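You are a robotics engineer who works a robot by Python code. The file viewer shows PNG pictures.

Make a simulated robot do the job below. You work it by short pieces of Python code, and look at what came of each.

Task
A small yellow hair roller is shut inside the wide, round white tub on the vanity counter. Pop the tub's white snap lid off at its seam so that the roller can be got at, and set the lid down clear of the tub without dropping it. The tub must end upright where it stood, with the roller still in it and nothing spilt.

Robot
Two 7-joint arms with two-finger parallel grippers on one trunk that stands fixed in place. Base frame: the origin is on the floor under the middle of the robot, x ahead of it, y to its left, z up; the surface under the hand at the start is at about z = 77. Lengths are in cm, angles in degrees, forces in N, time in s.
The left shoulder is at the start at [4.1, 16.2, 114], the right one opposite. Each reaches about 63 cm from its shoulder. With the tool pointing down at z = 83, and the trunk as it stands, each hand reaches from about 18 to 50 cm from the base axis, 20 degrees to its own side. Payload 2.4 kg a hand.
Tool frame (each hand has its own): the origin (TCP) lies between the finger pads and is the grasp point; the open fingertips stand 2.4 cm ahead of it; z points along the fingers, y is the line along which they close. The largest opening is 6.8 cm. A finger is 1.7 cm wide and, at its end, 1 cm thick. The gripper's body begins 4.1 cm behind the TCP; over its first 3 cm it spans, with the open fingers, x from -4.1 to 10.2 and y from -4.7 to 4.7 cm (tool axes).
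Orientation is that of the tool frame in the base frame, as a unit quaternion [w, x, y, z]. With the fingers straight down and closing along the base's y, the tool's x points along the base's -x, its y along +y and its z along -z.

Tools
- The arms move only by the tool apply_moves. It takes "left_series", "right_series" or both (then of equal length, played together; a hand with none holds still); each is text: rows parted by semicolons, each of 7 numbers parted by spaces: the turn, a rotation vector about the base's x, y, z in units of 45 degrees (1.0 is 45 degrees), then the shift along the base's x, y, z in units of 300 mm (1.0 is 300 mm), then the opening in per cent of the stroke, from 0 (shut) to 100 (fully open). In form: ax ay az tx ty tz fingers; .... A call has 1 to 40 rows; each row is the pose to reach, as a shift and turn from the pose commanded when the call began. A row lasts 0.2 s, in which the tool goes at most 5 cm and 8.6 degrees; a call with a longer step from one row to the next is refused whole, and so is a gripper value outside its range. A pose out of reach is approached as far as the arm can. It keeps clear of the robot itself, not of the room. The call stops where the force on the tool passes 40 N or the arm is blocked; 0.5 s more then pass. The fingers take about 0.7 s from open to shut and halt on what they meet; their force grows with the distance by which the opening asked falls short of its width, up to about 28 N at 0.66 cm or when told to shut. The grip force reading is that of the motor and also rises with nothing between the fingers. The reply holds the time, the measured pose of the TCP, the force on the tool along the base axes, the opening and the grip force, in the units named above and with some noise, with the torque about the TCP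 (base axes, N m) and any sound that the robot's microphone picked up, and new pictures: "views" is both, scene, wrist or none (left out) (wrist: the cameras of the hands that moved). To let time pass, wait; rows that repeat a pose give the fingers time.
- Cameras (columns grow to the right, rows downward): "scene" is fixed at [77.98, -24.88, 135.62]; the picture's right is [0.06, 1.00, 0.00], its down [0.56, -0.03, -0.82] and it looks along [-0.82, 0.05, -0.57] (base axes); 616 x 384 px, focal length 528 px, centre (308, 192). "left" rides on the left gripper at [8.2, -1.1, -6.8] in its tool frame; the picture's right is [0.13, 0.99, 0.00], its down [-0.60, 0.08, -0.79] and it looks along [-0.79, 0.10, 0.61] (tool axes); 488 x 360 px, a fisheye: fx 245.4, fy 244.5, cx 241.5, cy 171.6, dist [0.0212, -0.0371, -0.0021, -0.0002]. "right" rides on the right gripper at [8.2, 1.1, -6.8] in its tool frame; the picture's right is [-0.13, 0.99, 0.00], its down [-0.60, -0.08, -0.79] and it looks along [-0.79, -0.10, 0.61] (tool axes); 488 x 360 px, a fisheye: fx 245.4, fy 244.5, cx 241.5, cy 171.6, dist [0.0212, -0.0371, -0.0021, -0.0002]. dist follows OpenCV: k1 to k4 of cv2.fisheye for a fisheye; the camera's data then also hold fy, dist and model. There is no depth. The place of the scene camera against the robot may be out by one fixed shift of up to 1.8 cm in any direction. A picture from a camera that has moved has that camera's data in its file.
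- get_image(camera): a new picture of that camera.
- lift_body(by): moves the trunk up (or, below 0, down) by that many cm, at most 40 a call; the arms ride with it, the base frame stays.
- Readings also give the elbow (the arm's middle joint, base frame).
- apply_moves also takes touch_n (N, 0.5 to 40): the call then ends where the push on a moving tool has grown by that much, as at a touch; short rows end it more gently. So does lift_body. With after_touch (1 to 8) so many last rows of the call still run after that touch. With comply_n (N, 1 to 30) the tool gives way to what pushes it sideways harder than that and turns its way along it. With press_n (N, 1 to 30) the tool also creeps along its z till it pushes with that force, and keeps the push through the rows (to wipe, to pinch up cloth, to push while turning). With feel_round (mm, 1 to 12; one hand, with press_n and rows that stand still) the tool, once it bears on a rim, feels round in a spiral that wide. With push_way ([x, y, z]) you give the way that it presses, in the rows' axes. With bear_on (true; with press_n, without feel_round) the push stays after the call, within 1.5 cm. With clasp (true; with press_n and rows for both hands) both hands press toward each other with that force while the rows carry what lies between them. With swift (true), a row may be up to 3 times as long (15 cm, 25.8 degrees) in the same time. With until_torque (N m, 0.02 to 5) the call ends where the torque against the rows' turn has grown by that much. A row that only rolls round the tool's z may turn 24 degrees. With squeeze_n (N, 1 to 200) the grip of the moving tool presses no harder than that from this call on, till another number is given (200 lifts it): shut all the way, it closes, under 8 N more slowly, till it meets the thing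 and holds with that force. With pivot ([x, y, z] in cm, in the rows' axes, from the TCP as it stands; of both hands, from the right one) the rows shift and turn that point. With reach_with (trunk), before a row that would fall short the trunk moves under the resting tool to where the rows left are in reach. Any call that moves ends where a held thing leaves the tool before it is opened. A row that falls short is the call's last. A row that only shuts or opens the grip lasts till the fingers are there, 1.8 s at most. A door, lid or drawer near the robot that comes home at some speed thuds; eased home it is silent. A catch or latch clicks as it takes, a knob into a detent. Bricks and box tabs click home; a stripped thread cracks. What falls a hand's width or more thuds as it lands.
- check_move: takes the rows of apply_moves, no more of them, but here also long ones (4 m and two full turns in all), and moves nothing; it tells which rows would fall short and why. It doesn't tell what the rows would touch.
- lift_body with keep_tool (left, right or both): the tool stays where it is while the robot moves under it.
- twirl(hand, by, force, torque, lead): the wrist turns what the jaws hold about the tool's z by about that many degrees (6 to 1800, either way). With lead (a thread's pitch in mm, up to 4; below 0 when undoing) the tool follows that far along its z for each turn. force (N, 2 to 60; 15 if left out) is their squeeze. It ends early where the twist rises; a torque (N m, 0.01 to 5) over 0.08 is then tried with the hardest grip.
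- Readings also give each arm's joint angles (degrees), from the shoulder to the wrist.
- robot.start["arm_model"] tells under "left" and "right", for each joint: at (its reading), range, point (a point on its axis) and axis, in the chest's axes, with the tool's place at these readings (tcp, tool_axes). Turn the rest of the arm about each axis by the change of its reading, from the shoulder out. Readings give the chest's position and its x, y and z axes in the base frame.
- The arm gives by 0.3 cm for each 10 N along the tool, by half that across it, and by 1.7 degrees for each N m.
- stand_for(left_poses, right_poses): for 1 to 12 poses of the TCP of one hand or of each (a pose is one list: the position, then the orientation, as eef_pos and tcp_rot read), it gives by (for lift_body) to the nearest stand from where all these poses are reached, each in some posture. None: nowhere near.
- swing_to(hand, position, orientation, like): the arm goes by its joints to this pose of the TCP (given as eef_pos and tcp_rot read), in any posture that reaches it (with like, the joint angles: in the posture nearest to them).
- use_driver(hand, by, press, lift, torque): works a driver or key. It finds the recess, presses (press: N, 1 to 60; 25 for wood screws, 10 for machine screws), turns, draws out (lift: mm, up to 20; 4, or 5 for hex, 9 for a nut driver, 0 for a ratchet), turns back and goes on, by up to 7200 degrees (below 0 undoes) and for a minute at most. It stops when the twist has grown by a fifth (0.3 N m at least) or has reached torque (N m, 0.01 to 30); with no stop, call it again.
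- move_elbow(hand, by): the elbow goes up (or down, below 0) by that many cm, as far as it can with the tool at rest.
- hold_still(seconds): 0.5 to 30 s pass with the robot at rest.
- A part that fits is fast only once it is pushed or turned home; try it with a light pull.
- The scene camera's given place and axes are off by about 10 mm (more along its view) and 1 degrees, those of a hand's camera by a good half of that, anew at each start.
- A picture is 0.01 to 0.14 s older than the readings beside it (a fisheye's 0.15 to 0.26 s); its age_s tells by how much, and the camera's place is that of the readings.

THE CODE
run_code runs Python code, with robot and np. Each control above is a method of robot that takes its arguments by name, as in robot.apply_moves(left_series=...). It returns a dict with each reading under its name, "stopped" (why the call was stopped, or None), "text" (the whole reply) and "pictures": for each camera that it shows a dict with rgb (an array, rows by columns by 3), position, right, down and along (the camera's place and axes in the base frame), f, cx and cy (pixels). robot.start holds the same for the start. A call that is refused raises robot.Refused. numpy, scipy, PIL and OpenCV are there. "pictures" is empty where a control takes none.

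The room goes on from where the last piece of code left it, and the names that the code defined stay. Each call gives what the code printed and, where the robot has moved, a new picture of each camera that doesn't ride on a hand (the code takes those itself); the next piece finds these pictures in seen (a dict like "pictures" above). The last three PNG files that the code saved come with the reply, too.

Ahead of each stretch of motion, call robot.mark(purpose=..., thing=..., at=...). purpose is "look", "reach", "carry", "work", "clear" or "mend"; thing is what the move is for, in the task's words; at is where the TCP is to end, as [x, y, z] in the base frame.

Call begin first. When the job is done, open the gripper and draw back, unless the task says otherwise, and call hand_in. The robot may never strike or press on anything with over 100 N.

Request:
begin()

```text
The code runs in /workdir/runs/start0.
t: 0.0
left_eef_pos: [22.22, -4.62, 111.26]
left_tcp_rot: [0.0, 0.0, 1.0, 0.001]
left_force: [0.1, -1.1, 0.2]
left_torque: [0.02, 0.02, 0.0]
left_opening: 6.79
left_finger_force: 0.2
left_joint angles: [101.3, 1.7, -60.6, 110.6, 107.7, -114.8, 114.6]
left_elbow: [27.77, 14.38, 117.92]
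right_eef_pos: [21.33, -24.83, 107.41]
right_tcp_rot: [-0.001, -0.001, 1.0, 0.0]
right_force: [-0.3, 0.8, -0.7]
right_torque: [0.0, 0.01, -0.02]
right_opening: 6.79
right_finger_force: 0.0
right_joint angles: [59.4, 83.7, -20.6, 138.2, 114.2, -114.9, 57.6]
right_elbow: [8.25, -39.78, 113.89]
trunk travel left (down, up): [-35.4, 49.6]
chest position: [2.5, -0.16, 114.16]
chest axes: [[0.9961, 0.0004, -0.0881], [-0.0002, 1.0, 0.0022], [0.0881, -0.0022, 0.9961]]
at 0 s; pictures: scene
```

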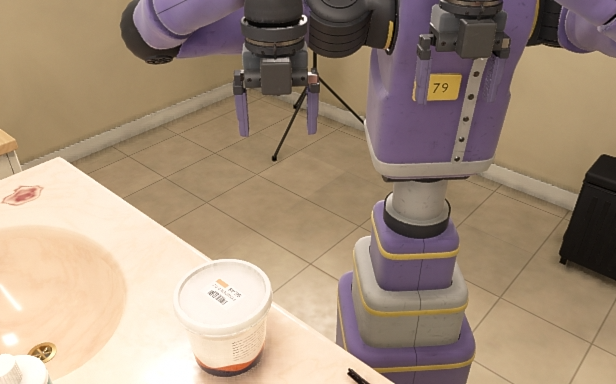

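```python
from PIL import Image
import json
print({k:(v if k not in('pictures',) else None) for k,v in robot.start.items()})
P={}
for c in ['scene','left','right']:
    r=robot.get_image(camera=c)
    p=r['pictures'][c]; P[c]=p
    print(c,{k:v for k,v in p.items() if k!='rgb'})
    im=Image.fromarray(p['rgb']); im.resize((im.width*2,im.height*2),Image.LANCZOS).save(c+'.png')
```

```text
{'stopped': None, 'text': 't: 0.0\nleft_eef_pos: [22.22, -4.62, 111.26]\nleft_tcp_rot: [0.0, 0.0, 1.0, 0.001]\nleft_force: [0.1, -1.1, 0.2]\nleft_torque: [0.02, 0.02, 0.0]\nleft_opening: 6.79\nleft_finger_force: 0.2\nleft_joint angles: [101.3, 1.7, -60.6, 110.6, 107.7, -114.8, 114.6]\nleft_elbow: [27.77, 14.38, 117.92]\nright_eef_pos: [21.33, -24.83, 107.41]\nright_tcp_rot: [-0.001, -0.001, 1.0, 0.0]\nright_force: [-0.3, 0.8, -0.7]\nright_torque: [0.0, 0.01, -0.02]\nright_opening: 6.79\nright_finger_force: 0.0\nright_joint angles: [59.4, 83.7, -20.6, 138.2, 114.2, -114.9, 57.6]\nright_elbow: [8.25, -39.78, 113.89]\ntrunk travel left (down, up): [-35.4, 49.6]\nchest position: [2.5, -0.16, 114.16]\nchest axes: [[0.9961, 0.0004, -0.0881], [-0.0002, 1.0, 0.0022], [0.0881, -0.0022, 0.9961]]', 't': 0.0, 'left_eef_pos': [22.22, -4.62, 111.26], 'left_tcp_rot': [0.0, 0.0, 1.0, 0.001], 'left_force': [0.1, -1.1, 0.2], 'left_torque': [0.02, 0.02, 0.0], 'left_opening': 6.79, 'left_finger_force': 0.2, 'left_joint angles': [101.3, 1.7, -60.6, 110.6, 107.7, -114.8, 114.6], 'left_elbow': [27.77, 14.38, 117.92], 'right_eef_pos': [21.33, -24.83, 107.41], 'right_tcp_rot': [-0.001, -0.001, 1.0, 0.0], 'right_force': [-0.3, 0.8, -0.7], 'right_torque': [0.0, 0.01, -0.02], 'right_opening': 6.79, 'right_finger_force': 0.0, 'right_joint angles': [59.4, 83.7, -20.6, 138.2, 114.2, -114.9, 57.6], 'right_elbow': [8.25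, -39.78, 113.89], 'trunk travel left (down, up)': [-35.4, 49.6], 'chest position': [2.5, -0.16, 114.16], 'chest axes': [[0.9961, 0.0004, -0.0881], [-0.0002, 1.0, 0.0022], [0.0881, -0.0022, 0.9961]], 'pictures': None, 'arm_model': {'left': {'at': [101.34, 1.66, -60.57, 110.61, 107.7, -114.84, 114.57], 'range': [[-66.0, 170.0], [-23.0, 147.0], [-147.0, 147.0], [2.0, 144.0], [-164.0, 164.0], [-115.0, 115.0], [-172.0, 172.0]], 'point': [[1.57, 10.36, -0.02], [1.57, 16.47, -0.03], [8.6, 16.68, 1.41], [24.81, 14.89, 6.04], [24.21, 8.34, 9.71], [18.0, -4.03, 15.52], [18.5, -4.05, 10.04]], 'axis': [[-0.0002, -1.0, 0.0022], [-0.2003, 0.0022, 0.9797], [-0.9793, -0.0292, -0.2001], [0.1883, -0.4931, -0.8494], [0.414, 0.8241, -0.3867], [-0.9057, 0.4155, -0.084], [-0.0909, 0.0032, 0.9959]], 'slides': [False, False, False, False, False, False, False], 'tcp': [19.51, -4.09, -1.02], 'tool_axes': [[-0.9959, -0.0002, -0.0909], [0.0001, 1.0, -0.0032], [0.0909, -0.0032, -0.9959]]}, 'right': {'at': [59.37, 83.66, -20.56, 138.21, 114.19, -114.93, 57.57], 'range': [[-66.0, 170.0], [-23.0, 147.0], [-147.0, 147.0], [2.0, 144.0], [-164.0, 164.0], [-115.0, 115.0], [-172.0, 172.0]], 'point': [[1.57, -9.86, 0.03], [1.57, -15.97, 0.04], [2.25, -23.11, -0.35], [5.87, -39.65, 0.41], [10.7, -35.88, 4.8], [17.39, -24.35, 11.71], [17.89, -24.38, 6.23]], 'axis': [[-0.0002, -1.0, 0.0022], [-0.5062, -0.0018, -0.8624], [0.095, -0.994, -0.0537], [-0.6248, -0.1016, 0.7742], [0.4456, 0.7678, 0.4603], [0.8409, -0.5354, 0.0791], [0.0908, -0.0046, -0.9959]], 'slides': [False, False, False, False, False, False, False], 'tcp': [18.9, -24.43, -4.82], 'tool_axes': [[-0.9959, -0.001, -0.0908], [-0.0006, 1.0, -0.0047], [0.0908, -0.0046, -0.9959]]}}}
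scene {'position': array([ 77.98, -24.88, 135.62]), 'right': array([0.0606, 0.9982, 0.    ]), 'down': array([ 0.5641, -0.0342, -0.825 ]), 'along': array([-0.8235,  0.05  , -0.5651]), 'f': 527.5, 'cx': 308.0, 'cy': 192.0, 'age_s': 0.057}
left {'position': array([ 13.95,  -5.72, 118.01]), 'right': array([-1.287e-01,  9.917e-01,  4.000e-04]), 'down': array([0.604 , 0.0781, 0.7931]), 'along': array([ 0.7865,  0.1023, -0.6091]), 'f': 245.4, 'cx': 241.5, 'cy': 171.6, 'fy': 244.5, 'dist': array([ 0.0212, -0.0371, -0.0021, -0.0002]), 'model': 'fisheye', 'age_s': 0.21}
right {'position': array([ 13.03, -23.74, 114.19]), 'right': array([ 1.288e-01,  9.917e-01, -6.000e-04]), 'down': array([ 0.6045, -0.0781,  0.7928]), 'along': array([ 0.7861, -0.1024, -0.6095]), 'f': 245.4, 'cx': 241.5, 'cy': 171.6, 'fy': 244.5, 'dist': array([ 0.0212, -0.0371, -0.0021, -0.0002]), 'model': 'fisheye', 'age_s': 0.22}
at 0 s; pictures: scene.png, left.png, right.png
```

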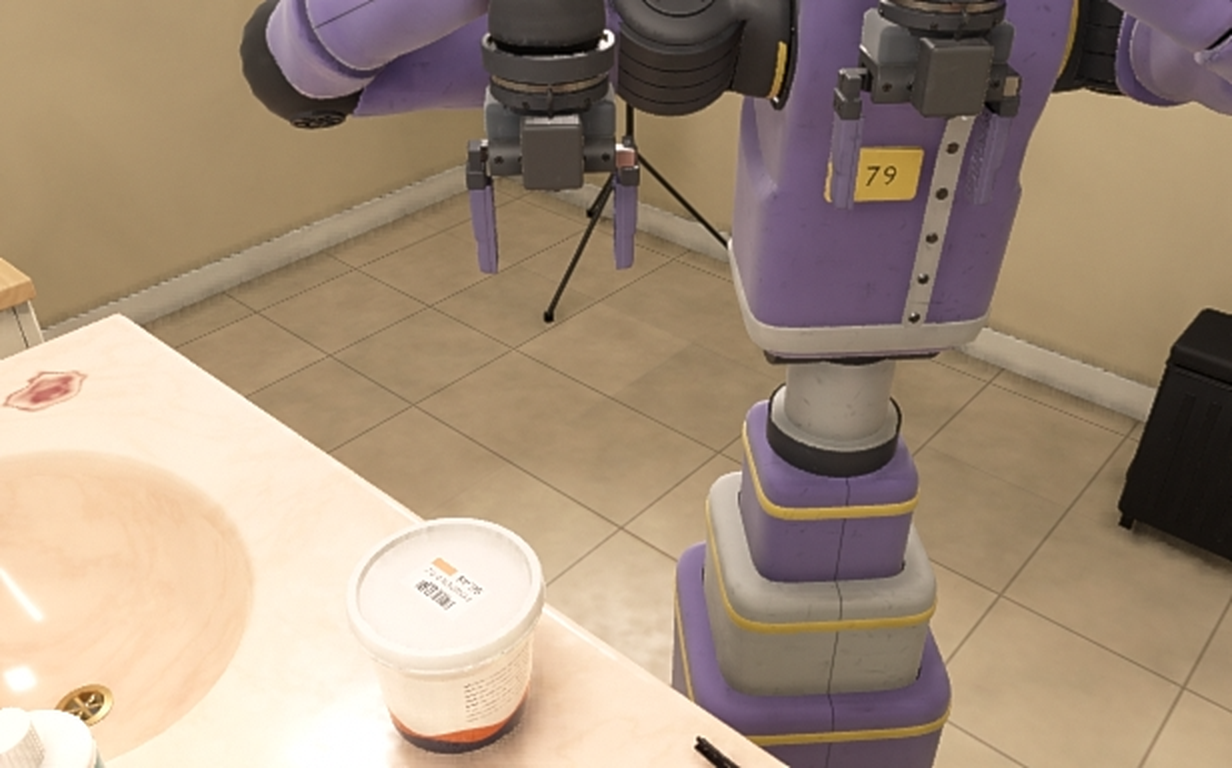

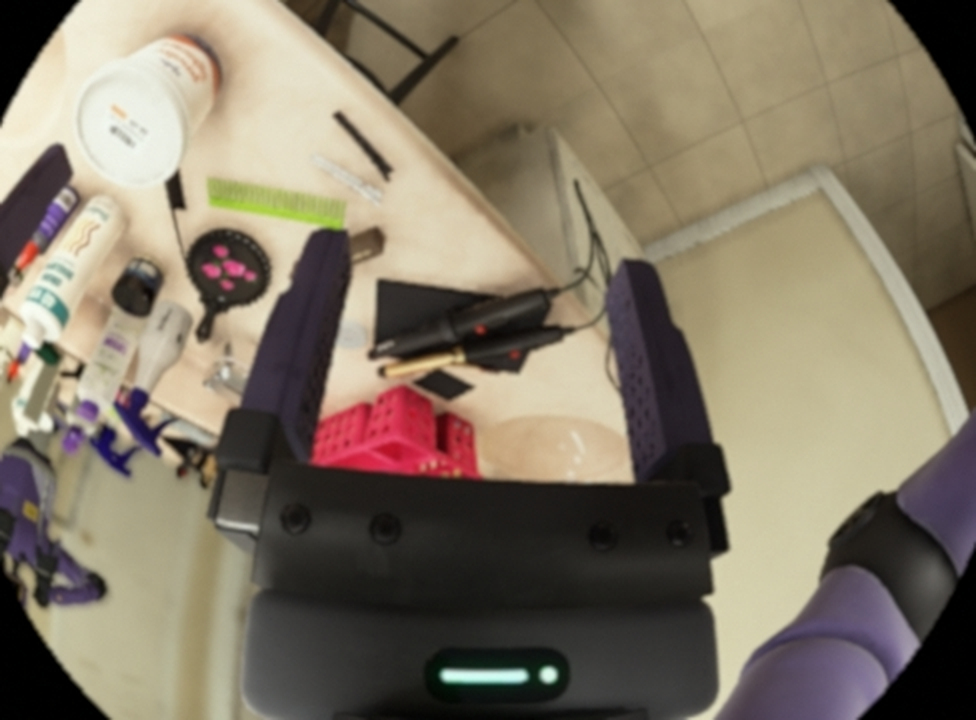

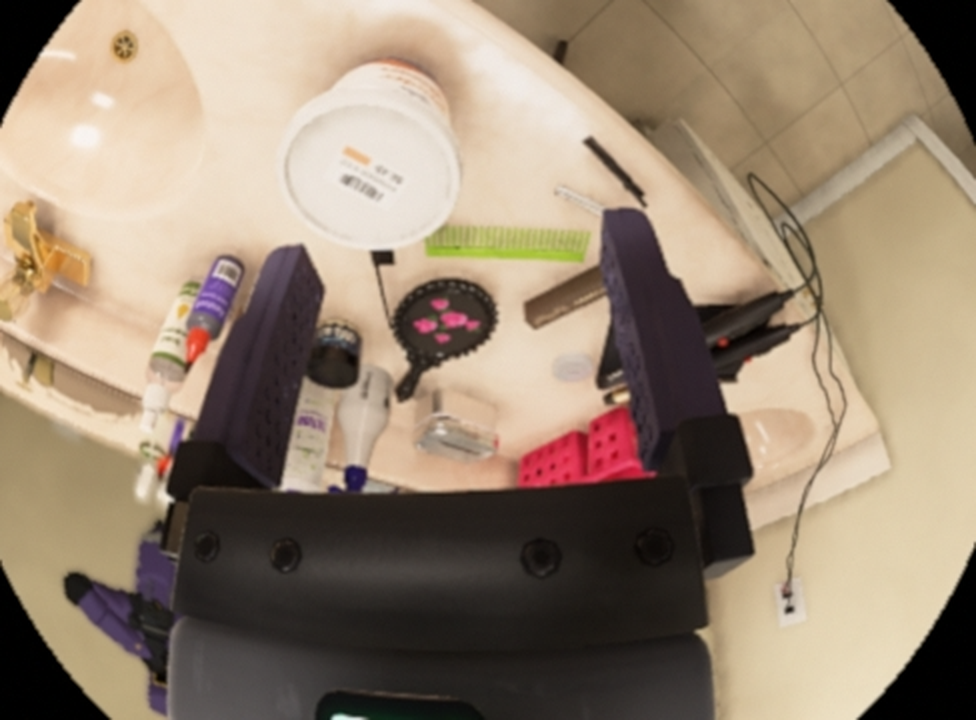

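```python
def crop(p,box,s,name):
    im=Image.fromarray(p['rgb']).crop(box); im=im.resize((im.width*s,im.height*s),Image.BICUBIC); im.save(name); return im
def avg(c,n=8):
    a=[];
    for i in range(n):
        p=robot.get_image(camera=c)['pictures'][c]; a.append(p['rgb'].astype(float))
    p=dict(p); p['rgb']=np.clip(np.mean(a,0),0,255).astype(np.uint8); return p
for c in P: P[c]=avg(c)
crop(P['scene'],(160,245,290,384),8,'a.png')
crop(P['right'],(125,15,245,135),8,'b.png')
crop(P['left'],(25,5,125,105),10,'c.png')
```

```text
at 0 s; pictures: a.png, b.png, c.png
```

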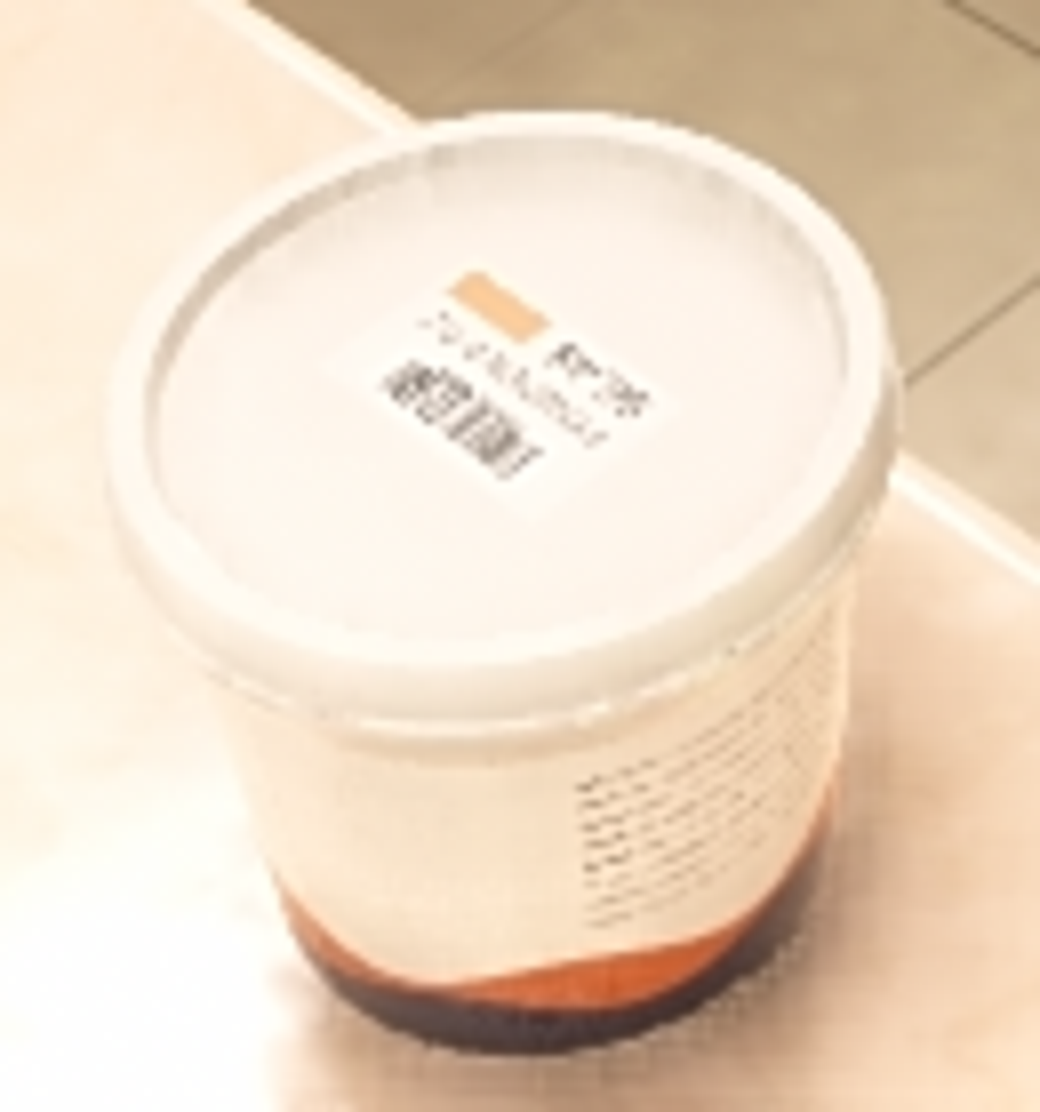

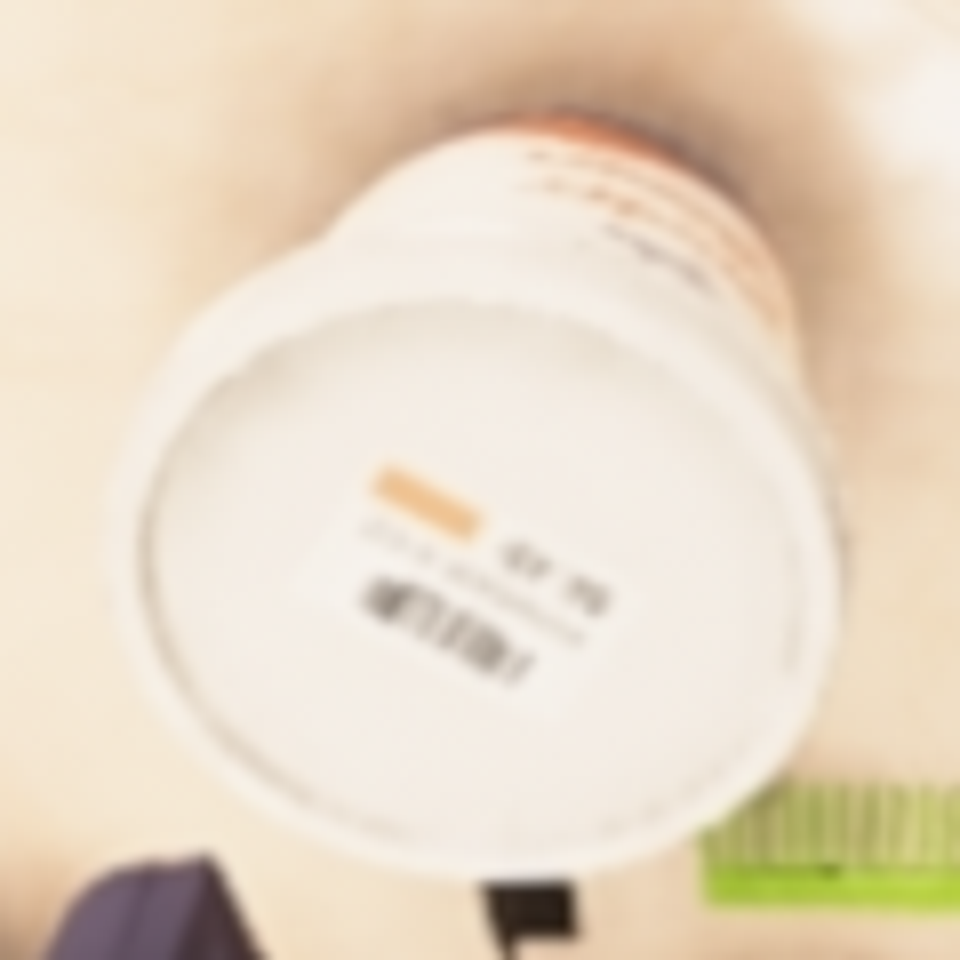

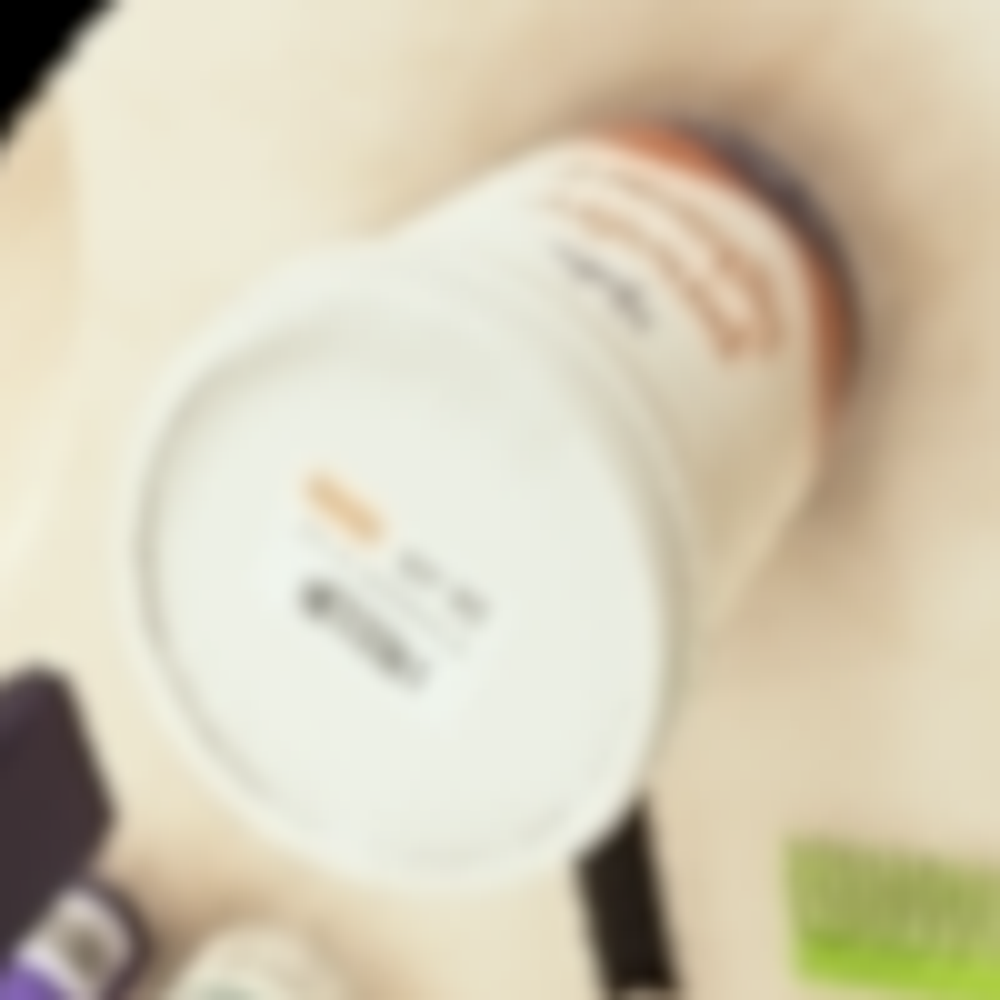

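```python
import cv2
from scipy.optimize import least_squares
from scipy.spatial.transform import Rotation as Rot
def axes(p): return np.array([p['right'],p['down'],p['along']],float)
def ray(p,u,v):
    if p.get('model')=='fisheye':
        x=(u-p['cx'])/p['f']; y=(v-p['cy'])/p['fy']; td=np.hypot(x,y); k=p['dist']; t=td
        for i in range(30):
            t=t-(t*(1+k[0]*t**2+k[1]*t**4+k[2]*t**6+k[3]*t**8)-td)/(1+3*k[0]*t**2+5*k[1]*t**4+7*k[2]*t**6+9*k[3]*t**8)
        d=np.array([x/td*np.sin(t),y/td*np.sin(t),np.cos(t)])
    else:
        d=np.array([(u-p['cx'])/p['f'],(v-p['cy'])/p['f'],1.])
    d=d@axes(p); return np.array(p['position'],float),d/np.linalg.norm(d)
def proj(p,X):
    X=np.atleast_2d(X); c=(X-np.array(p['position']))@axes(p).T
    if p.get('model')=='fisheye':
        r=np.hypot(c[:,0],c[:,1]); t=np.arctan2(r,c[:,2]); k=p['dist']
        td=t*(1+k[0]*t**2+k[1]*t**4+k[2]*t**6+k[3]*t**8)
        return np.c_[p['cx']+p['f']*td*c[:,0]/r,p['cy']+p['fy']*td*c[:,1]/r]
    return np.c_[p['cx']+p['f']*c[:,0]/c[:,2],p['cy']+p['f']*c[:,1]/c[:,2]]
def tri(rs):
    A=np.zeros((3,3));b=np.zeros(3)
    for o,d in rs:
        M=np.eye(3)-np.outer(d,d);A+=M;b+=M@o
    X=np.linalg.solve(A,b); return X,[round(float(np.linalg.norm(np.cross(X-o,d))),2) for o,d in rs]
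def onz(p,u,v,z):
    o,d=ray(p,u,v); return o+d*(z-o[2])/d[2]
np.set_printoptions(precision=2,suppress=True)
S=lambda x,y:(160+x/8-.5,245+y/8-.5)
Rr=lambda x,y:(125+x/8-.5,15+y/8-.5)
L=lambda x,y:(25+x/10-.5,5+y/10-.5)
for s,r,l in [((498,307),(427,504),(345,510)),((460,420),(447,630),(362,632))]:
    rs=[ray(P['scene'],*S(*s)),ray(P['right'],*Rr(*r)),ray(P['left'],*L(*l))]
    print(tri(rs),tri(rs[1:]),tri(rs[:2]))
def circ(pts):
    pts=np.array(pts)[:,:2]; A=np.c_[2*pts,np.ones(len(pts))]; s=np.linalg.lstsq(A,(pts**2).sum(1),rcond=None)[0]
    r=np.sqrt(s[2]+s[0]**2+s[1]**2); return s[:2],r,np.std(np.linalg.norm(pts-s[:2],axis=1))
for z in [86,87,88,89,90]:
    print(z,circ([onz(P['scene'],*S(*q),z) for q in [(105,430),(170,285),(300,175),(430,122),(560,110),(700,133),(820,215),(882,340),(850,460),(740,570),(600,640),(450,665),(300,640),(160,555)]]),
      circ([onz(P['right'],*Rr(*q),z) for q in [(105,540),(140,690),(250,810),(400,872),(520,880),(690,835),(790,745),(838,600)]]))
for z in [76,77,78]:
    print(z,circ([onz(P['scene'],*S(*q),z) for q in [(300,960),(350,1010),(430,1042),(520,1053),(620,1040),(720,995),(790,925)]]))
```

```text
(array([ 27.76, -33.13,  87.06]), [0.25, 0.68, 0.73]) (array([ 29.32, -34.95,  84.01]), [0.17, 0.17]) (array([ 27.42, -33.37,  87.19]), [0.33, 0.33])
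(array([ 30.19, -33.54,  87.  ]), [0.25, 0.66, 0.71]) (array([ 31.97, -35.35,  84.02]), [0.09, 0.09]) (array([ 29.89, -33.78,  87.15]), [0.32, 0.32])
86 (array([ 27.71, -33.11]), np.float64(6.225390711007011), np.float64(0.06989832379032335)) (array([ 30.17, -34.21]), np.float64(6.4537679486039154), np.float64(0.04859184427646866))
87 (array([ 28.73, -32.94]), np.float64(6.0999293907528225), np.float64(0.06848965140438337)) (array([ 29.56, -33.84]), np.float64(6.224829745389967), np.float64(0.04686811798074368))
88 (array([ 29.74, -32.77]), np.float64(5.974468070498637), np.float64(0.0670809790184444)) (array([ 28.95, -33.47]), np.float64(5.9958915421759444), np.float64(0.045144391685020255))
89 (array([ 30.75, -32.61]), np.float64(5.84900675024461), np.float64(0.06567230663250503)) (array([ 28.34, -33.09]), np.float64(5.766953338962331), np.float64(0.04342066538929575))
90 (array([ 31.77, -32.44]), np.float64(5.723545429990672), np.float64(0.06426363424656277)) (array([ 27.73, -32.72]), np.float64(5.538015135748419), np.float64(0.041696939093569224))
76 (array([ 28.57, -33.03]), np.float64(4.986600920006817), np.float64(0.028659696878218878))
77 (array([ 29.4, -32.9]), np.float64(4.902961186360127), np.float64(0.02817899079170208))
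78 (array([ 30.22, -32.76]), np.float64(4.819321452713414), np.float64(0.027698284705184227))
at 0 s; pictures: none, as the robot has not moved
```

```python
for c in P: P[c]=avg(c,24)
def enh(p,box,s,name,lo=170,hi=255):
    a=p['rgb'].astype(float); a=np.clip((a-lo)/(hi-lo),0,1)*255
    im=Image.fromarray(a.astype(np.uint8)).crop(box); im=im.resize((im.width*s,im.height*s),Image.BICUBIC); im.save(name); return im
enh(P['scene'],(160,245,290,384),8,'a.png',150)
enh(P['right'],(125,15,245,135),8,'b.png',180,250)
enh(P['left'],(25,5,125,105),10,'c.png',170,245)
```

```text
at 0 s; pictures: a.png, b.png, c.png
```

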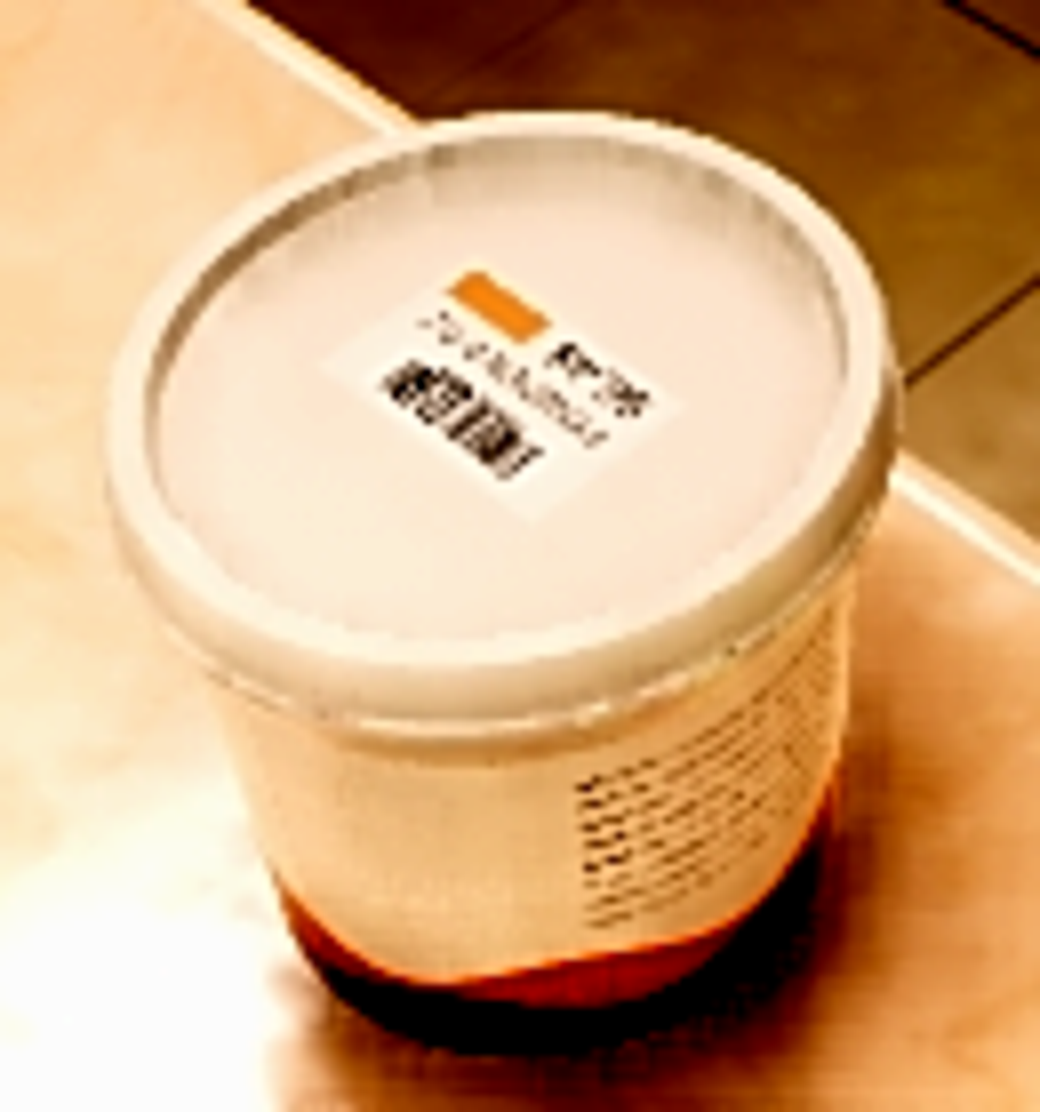

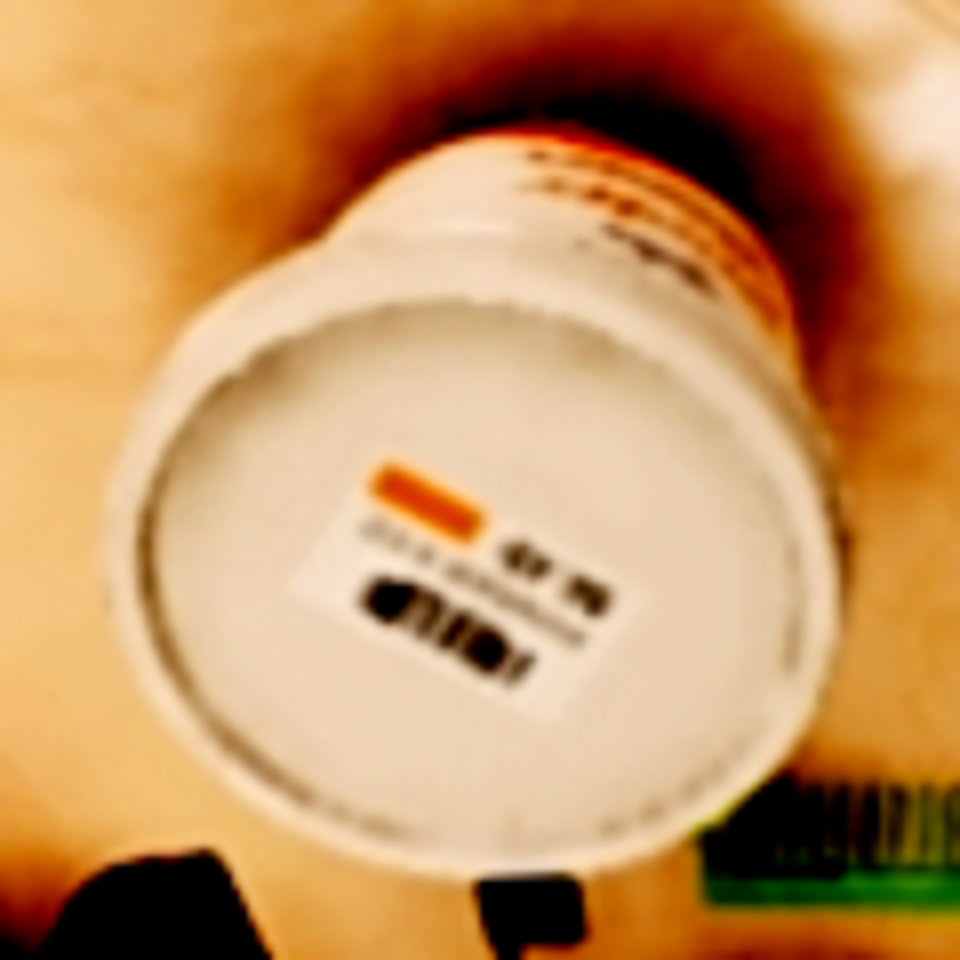

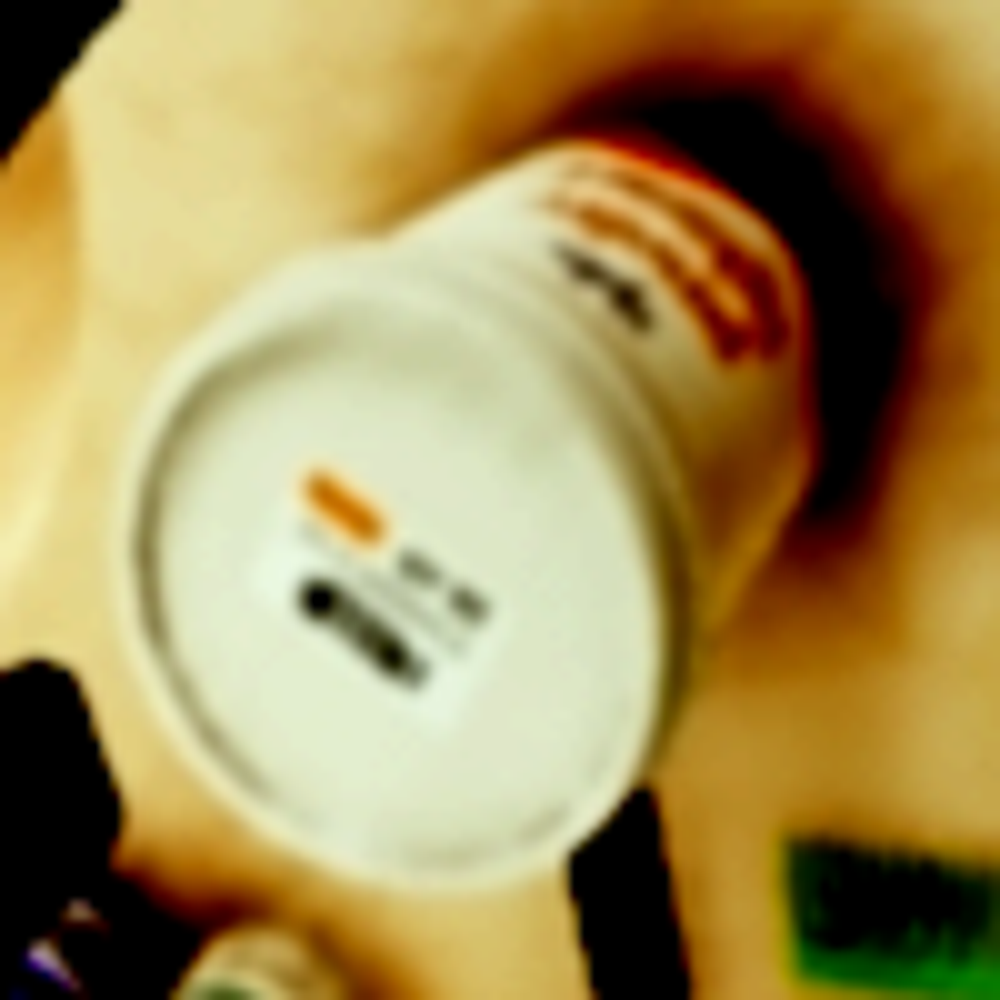

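```python
from PIL import ImageDraw
def topdown(p,z,name,x0=0,x1=65,y0=-70,y1=10,s=12):
    xs=np.arange(x1,x0,-1/s); ys=np.arange(y1,y0,-1/s)
    X,Y=np.meshgrid(xs,ys,indexing='ij'); uv=proj(p,np.c_[X.ravel(),Y.ravel(),np.full(X.size,z)]).astype(np.float32)
    im=cv2.remap(p['rgb'],uv[:,0].reshape(X.shape),uv[:,1].reshape(X.shape),cv2.INTER_CUBIC)
    im=Image.fromarray(im); d=ImageDraw.Draw(im)
    for x in range(x0,x1+1,10): d.line([(0,(x1-x)*s),(im.width,(x1-x)*s)],fill=(0,120,255)); d.text((2,(x1-x)*s-12),f'x={x}',fill=(0,0,255))
    for y in range(y0,y1+1,10): d.line([((y1-y)*s,0),((y1-y)*s,im.height)],fill=(0,120,255)); d.text(((y1-y)*s+2,2),f'y={y}',fill=(0,0,255))
    im.save(name)
topdown(P['right'],77,'a.png'); topdown(P['scene'],77,'b.png')
a=P['scene']['rgb'][:,:,2]
im=Image.fromarray(np.clip((a.astype(float)-130)/125*255,0,255).astype(np.uint8)).crop((168,285,280,350)); im.resize((im.width*12,im.height*12),Image.BICUBIC).save('c.png')
print(P['scene']['rgb'][318:346,218])
print(P['scene']['rgb'][256:276,229])
```

```text
[[254 247 237]
 [254 247 237]
 [254 247 236]
 [254 246 236]
 [254 246 236]
 [254 246 235]
 [253 245 235]
 [255 250 240]
 [254 250 240]
 [255 250 239]
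 [252 241 227]
 [249 234 218]
 [247 231 213]
 [245 229 209]
 [243 225 204]
 [239 222 200]
 [236 219 198]
 [248 232 212]
 [253 236 215]
 [234 213 189]
 [230 204 176]
 [234 207 176]
 [238 213 183]
 [250 226 198]
 [247 226 198]
 [246 225 198]
 [247 225 198]
 [246 225 198]]
[[191 164 129]
 [188 163 131]
 [190 170 145]
 [255 248 232]
 [255 247 236]
 [250 239 227]
 [238 226 211]
 [239 226 210]
 [240 226 210]
 [243 229 214]
 [246 232 217]
 [246 233 219]
 [248 235 221]
 [249 236 223]
 [251 239 227]
 [253 241 229]
 [254 242 231]
 [254 243 233]
 [254 243 233]
 [254 244 234]]
at 0 s; pictures: a.png, b.png, c.png
```

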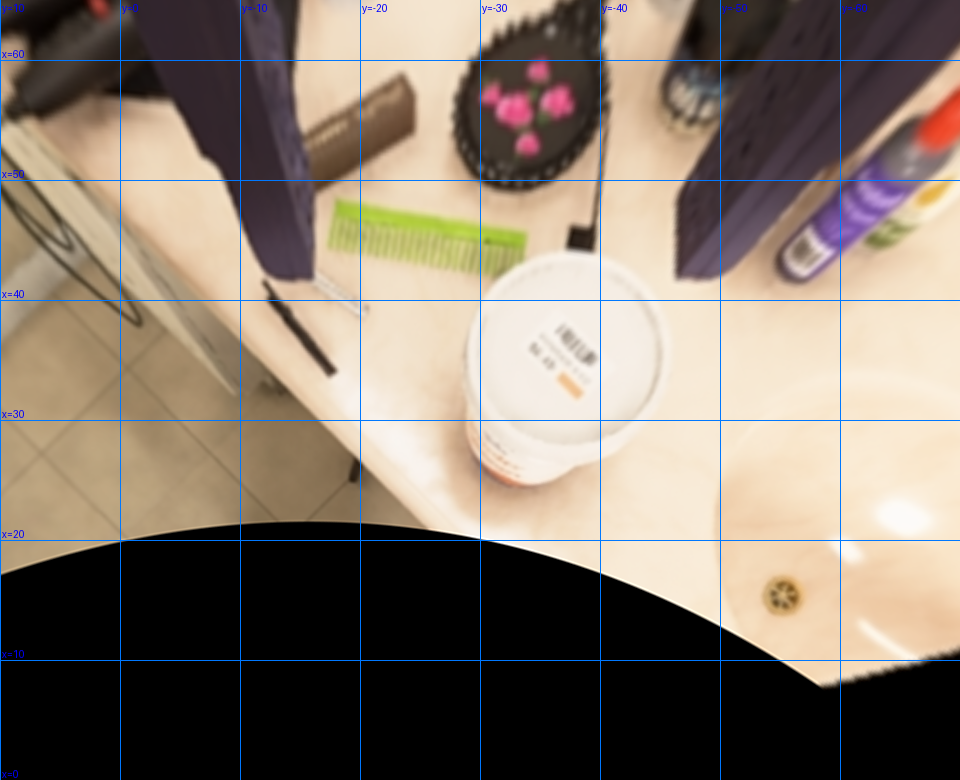

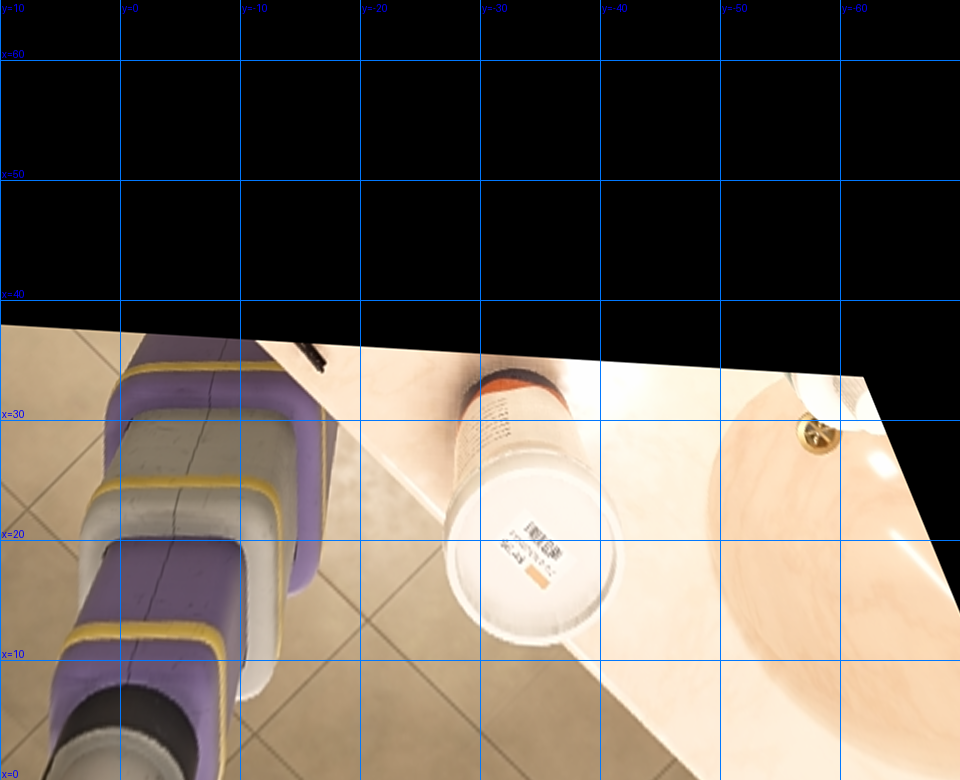

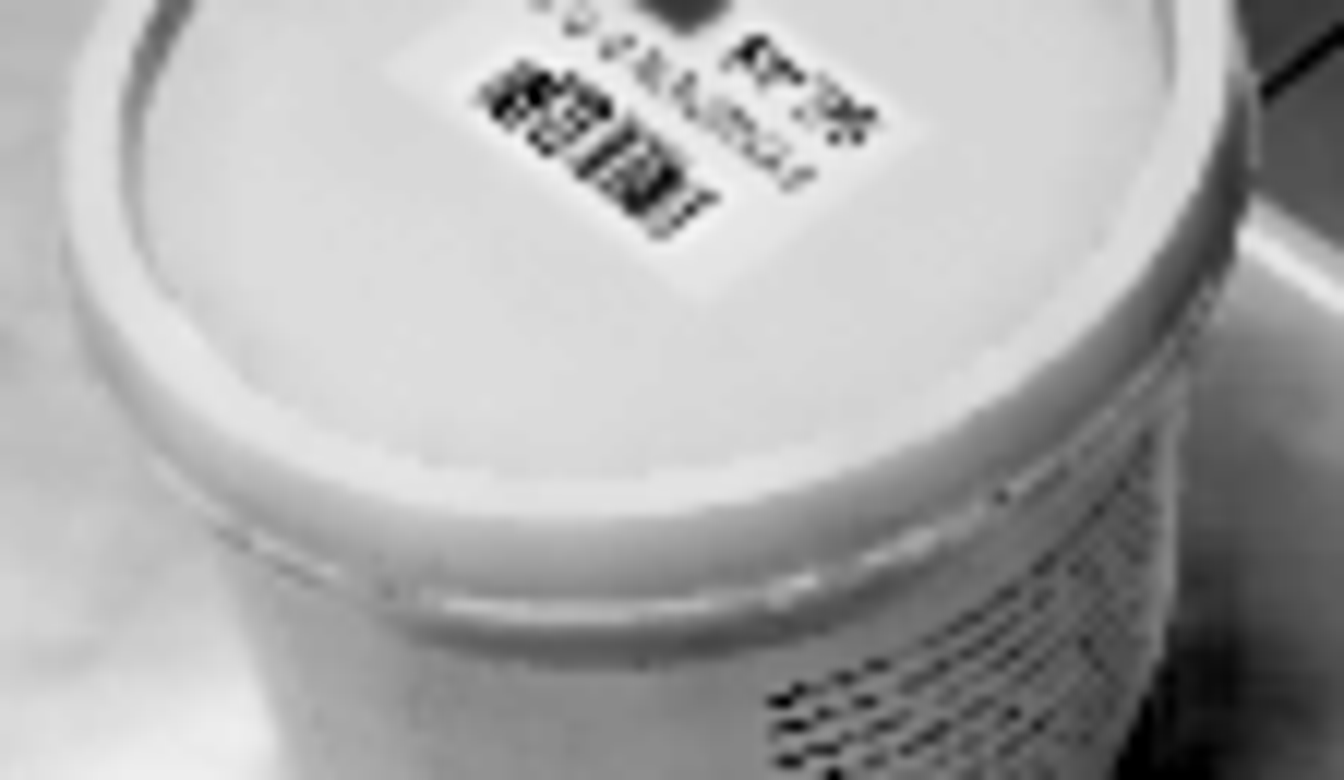

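```python
C12=lambda x,y:(168+x/12-.5,285+y/12-.5)
rings={'in':[C12(*q) for q in [(122,130),(135,230),(240,375),(420,465),(580,480),(800,455),(1000,350),(1130,210),(1175,80)]]+[S(*q) for q in [(200,275),(330,185),(450,145),(560,135),(700,160),(800,230)]],
'out':[C12(*q) for q in [(65,150),(90,280),(220,420),(420,505),(600,520),(800,490),(1000,405),(1170,240),(1228,90)]]+[S(*q) for q in [(170,285),(300,175),(430,122),(560,110),(700,133),(820,215)]],
'skirt':[C12(*q) for q in [(450,592),(600,600),(780,578),(920,525),(1100,410),(1230,260),(260,530),(130,420),(1258,130)]],
'coltop':[C12(*q) for q in [(450,615),(600,625),(780,605),(920,555),(240,548),(165,485),(1100,435),(1200,335)]],
'colbot':[C12(*q) for q in [(450,645),(620,668),(800,640),(950,585),(1100,470)]]}
c0,r0,e=circ([onz(P['scene'],*q,87.7) for q in rings['out']]);print(c0,r0,e)
print(circ([onz(P['scene'],*q,87.7) for q in rings['in']]))
for k,v in rings.items():
    f=lambda x:[np.linalg.norm(onz(P['scene'],*q,x[1])[:2]-c0)-x[0] for q in v]
    s=least_squares(f,[6,87]); print(k,s.x,np.std(s.fun))
# label centre -> recess depth
lab=np.mean([S(325,360),S(530,520),S(680,405),S(480,255)],0)
for z in [87.7,87.4,87.1,86.8]: print(z,onz(P['scene'],*lab,z))
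# wall silhouettes
for q in [C12(1185,380),C12(1172,600),C12(1150,720),C12(215,560),C12(280,740)]:
    o,d=ray(P['scene'],*q); t=((c0-o[:2])@d[:2])/(d[:2]@d[:2]); X=o+t*d; print('wall',np.linalg.norm(X[:2]-c0),X[2])
crop(P['scene'],(215,0,340,150),6,'a.png');crop(P['scene'],(400,0,525,120),6,'b.png')
print(onz(P['scene'],60,158,77),onz(P['scene'],395,384,77))
```

```text
[ 29.49 -32.79] 6.051869576937195 0.062136300221748424
(array([ 29.53, -32.8 ]), np.float64(5.51788066922649), np.float64(0.041758419395379026))
in [ 5.52 87.67] 0.044221349721058435
out [ 6.05 87.7 ] 0.06213349661813083
skirt [ 6.31 86.85] 0.0359538181217959
coltop [ 6.38 86.56] 0.040801797664581724
colbot [ 5.7  85.13] 0.03155531862319446
87.7 [ 29.84 -32.73  87.7 ]
87.4 [ 29.54 -32.78  87.4 ]
87.1 [ 29.24 -32.83  87.1 ]
86.8 [ 28.94 -32.88  86.8 ]
wall 5.317318103641886 82.37381372248967
wall 5.009222321492158 78.75313142579813
wall 4.662220149494561 76.69597547689
wall 5.336585386405239 82.13247270060447
wall 5.021664587099955 79.02518144184958
[-23.74 -72.64  77.  ] [ 36.78 -11.18  77.  ]
at 0 s; pictures: a.png, b.png
```

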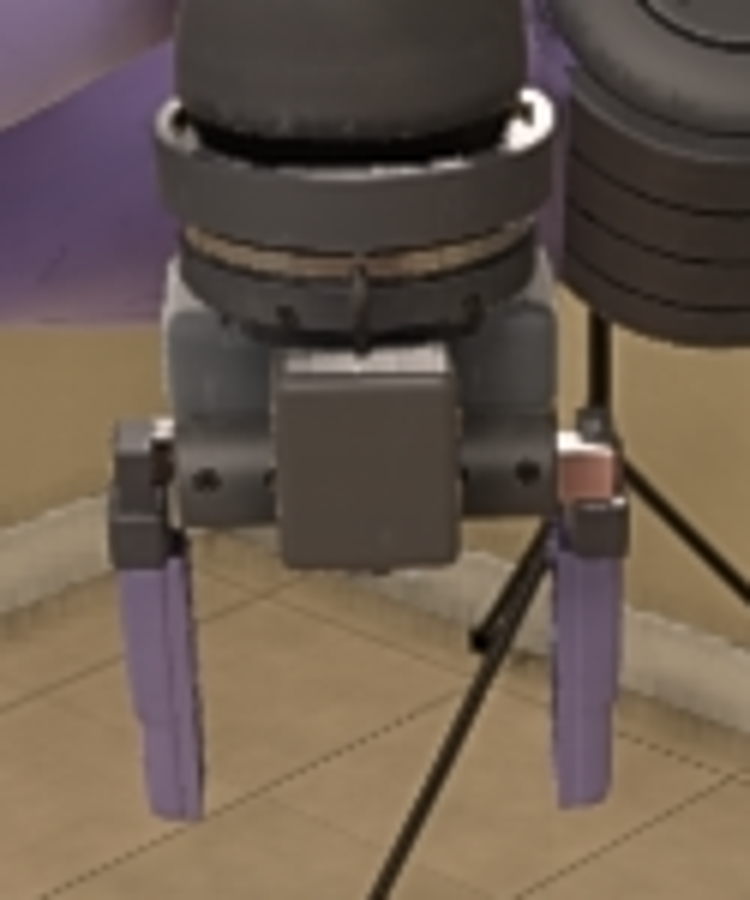

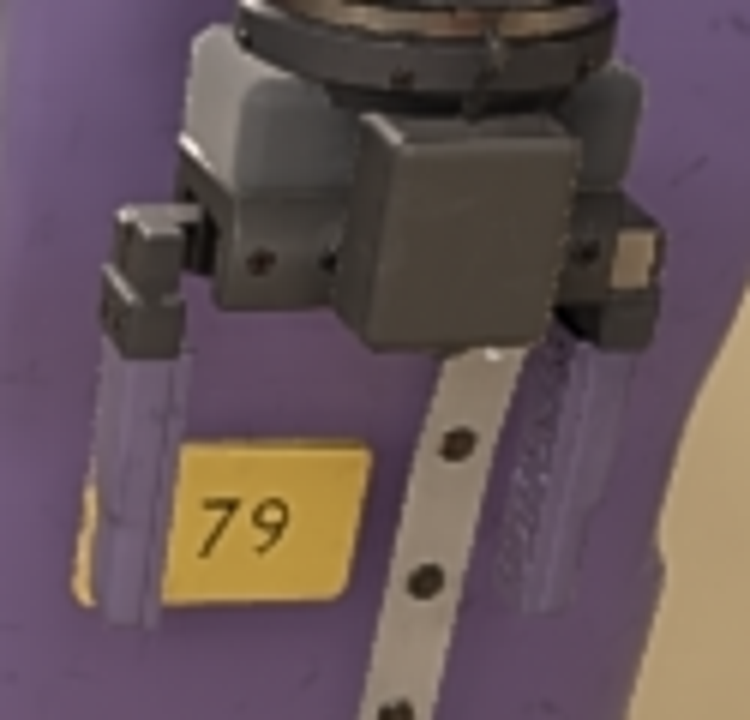

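```python
def q2R(q): return Rot.from_quat([q[1],q[2],q[3],q[0]])
def R2q(R): q=R.as_quat(); return [float(q[3]),float(q[0]),float(q[1]),float(q[2])]
def pose(r,h): return np.array(r[h+'_eef_pos'],float),q2R(r[h+'_tcp_rot'])
def rows(p0,R0,seq):
    return '; '.join(' '.join(f'{v:.5f}' for v in [*((R*R0.inv()).as_rotvec(degrees=True)/45),*((np.array(p)-p0)/30),np.clip(o/6.8*100,0,100)]) for p,R,o in seq)
def ease(t): return 0.5-0.5*np.cos(np.pi*t)
def path(p0,R0,o0,p1,R1,o1,n,via=None):
    rv=(R1*R0.inv()).as_rotvec(); out=[]
    for i in range(1,n+1):
        s=ease(i/n); pts=[np.array(q,float) for q in [p0]+(via or [])+[p1]]
        while len(pts)>1: pts=[a*(1-s)+b*s for a,b in zip(pts,pts[1:])]
        out.append((pts[0],Rot.from_rotvec(rv*s)*R0,o0+(o1-o0)*s))
    return out
def show(r):
    print('t',r.get('t'),'stopped',r['stopped'])
    for h in ['left','right']:
        print(h,r[h+'_eef_pos'],r[h+'_tcp_rot'],'F',r[h+'_force'],'T',r[h+'_torque'],'o',r[h+'_opening'],'g',r[h+'_finger_force'])
    for l in r['text'].split('\n'):
        if not l.startswith(('left_','right_','t:','chest','trunk')): print('  ',l)
psi=np.radians(-72); d=np.array([np.cos(psi),np.sin(psi),0]); tx=np.array([d[1],-d[0],0]); Z=np.array([0,0,1.])
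def RL(pitch):
    z=d*np.cos(np.radians(pitch))+Z*np.sin(np.radians(pitch)); return Rot.from_matrix(np.c_[tx,np.cross(z,tx),z])
RR=Rot.from_matrix(np.c_[tx,np.cross(-Z,tx),-Z])
c=np.array([29.3,-33.1,0])
pl0,Rl0=pose(robot.start,'left'); pr0,Rr0=pose(robot.start,'right')
pl1=c-d*(6.2+2.4+3)+Z*86.3; pr1=c+d*5.8+Z*(87.7+2.4+3)
sl=path(pl0,Rl0,6.8,pl1,RL(0),1.6,20,via=[[24,-12,89]]); sr=path(pr0,Rr0,6.8,pr1,RR,2.0,16,via=[[30,-37,103]]); sr+= [sr[-1]]*4
print(pl1,pr1,tx)
print(robot.check_move(left_series=rows(pl0,Rl0,sl),right_series=rows(pr0,Rr0,sr))['text'])
print('white bottle base',onz(P['left'],51,107,77),'purple',onz(P['left'],33,99,77),'tub',onz(P['left'],92,37,77))
for h,pp,RR_ in [('r',pr0,Rr0),('l',pl0,Rl0)]:
    print(h,(proj(P['scene'],[pp+RR_.apply([-0.85,s*3.4,2.4]) for s in(-1,1)])+.5-([215,0] if h=='r' else [400,0]))*6)
```

```text
[ 25.72 -22.07  86.3 ] [ 31.09 -38.62  93.1 ] [-0.95 -0.31  0.  ]
every row is in reach
white bottle base [ 46.77 -49.12  77.  ] purple [ 43.76 -54.79  77.  ] tub [ 29.62 -31.67  77.  ]
r [[223.65 848.62]
 [564.16 838.32]]
l [[149.66 665.21]
 [495.09 655.31]]
at 0 s; pictures: scene
```

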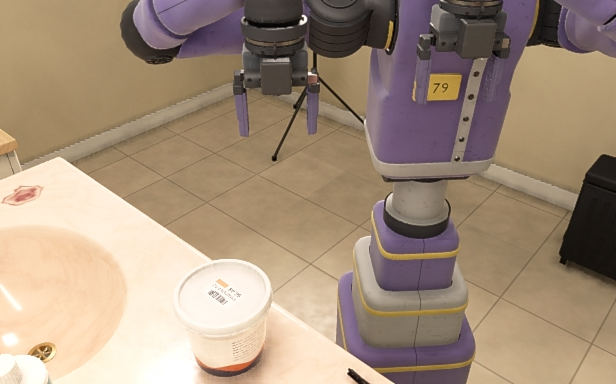

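```python
robot.mark(purpose='reach',thing="the tub's snap lid and its seam",at=[round(float(v),1) for v in pr1])
r=robot.apply_moves(left_series=rows(pl0,Rl0,sl),right_series=rows(pr0,Rr0,sr)); show(r); r1=r
print(r['left_joint angles'],r['right_joint angles'],r['left_elbow'],r['chest position'])
Q={c_:avg(c_,10) for c_ in P}
for c_ in ['left','right']:
    im=Image.fromarray(Q[c_]['rgb']); im.resize((im.width*3,im.height*3),Image.BICUBIC).save(c_+'.png')
crop(Q['scene'],(120,180,420,384),4,'a.png')
```

```text
t 5.2 stopped None
left [25.58, -21.92, 86.38] [0.11, -0.112, 0.699, -0.698] F [-0.8, -0.3, -0.2] T [-0.02, 0.0, 0.02] o 1.68 g 0.0
right [30.95, -38.52, 93.13] [0.001, -0.154, 0.988, 0.002] F [-0.1, 0.0, -0.6] T [0.0, -0.01, 0.0] o 2.0 g 0.0
   left joints allow a turn about the tool's z of: [100.0, -120.0]
   right joints allow a turn about the tool's z of: [180.0, -160.0]
[21.7, 1.0, -71.9, 78.9, -6.7, 7.2, 113.0] [38.0, 82.4, -36.6, 96.0, 83.4, -87.3, -7.2] [11.84, 14.3, 91.36] [2.43, -0.24, 114.28]
at 5 s; pictures: scene, left.png, right.png, a.png
```

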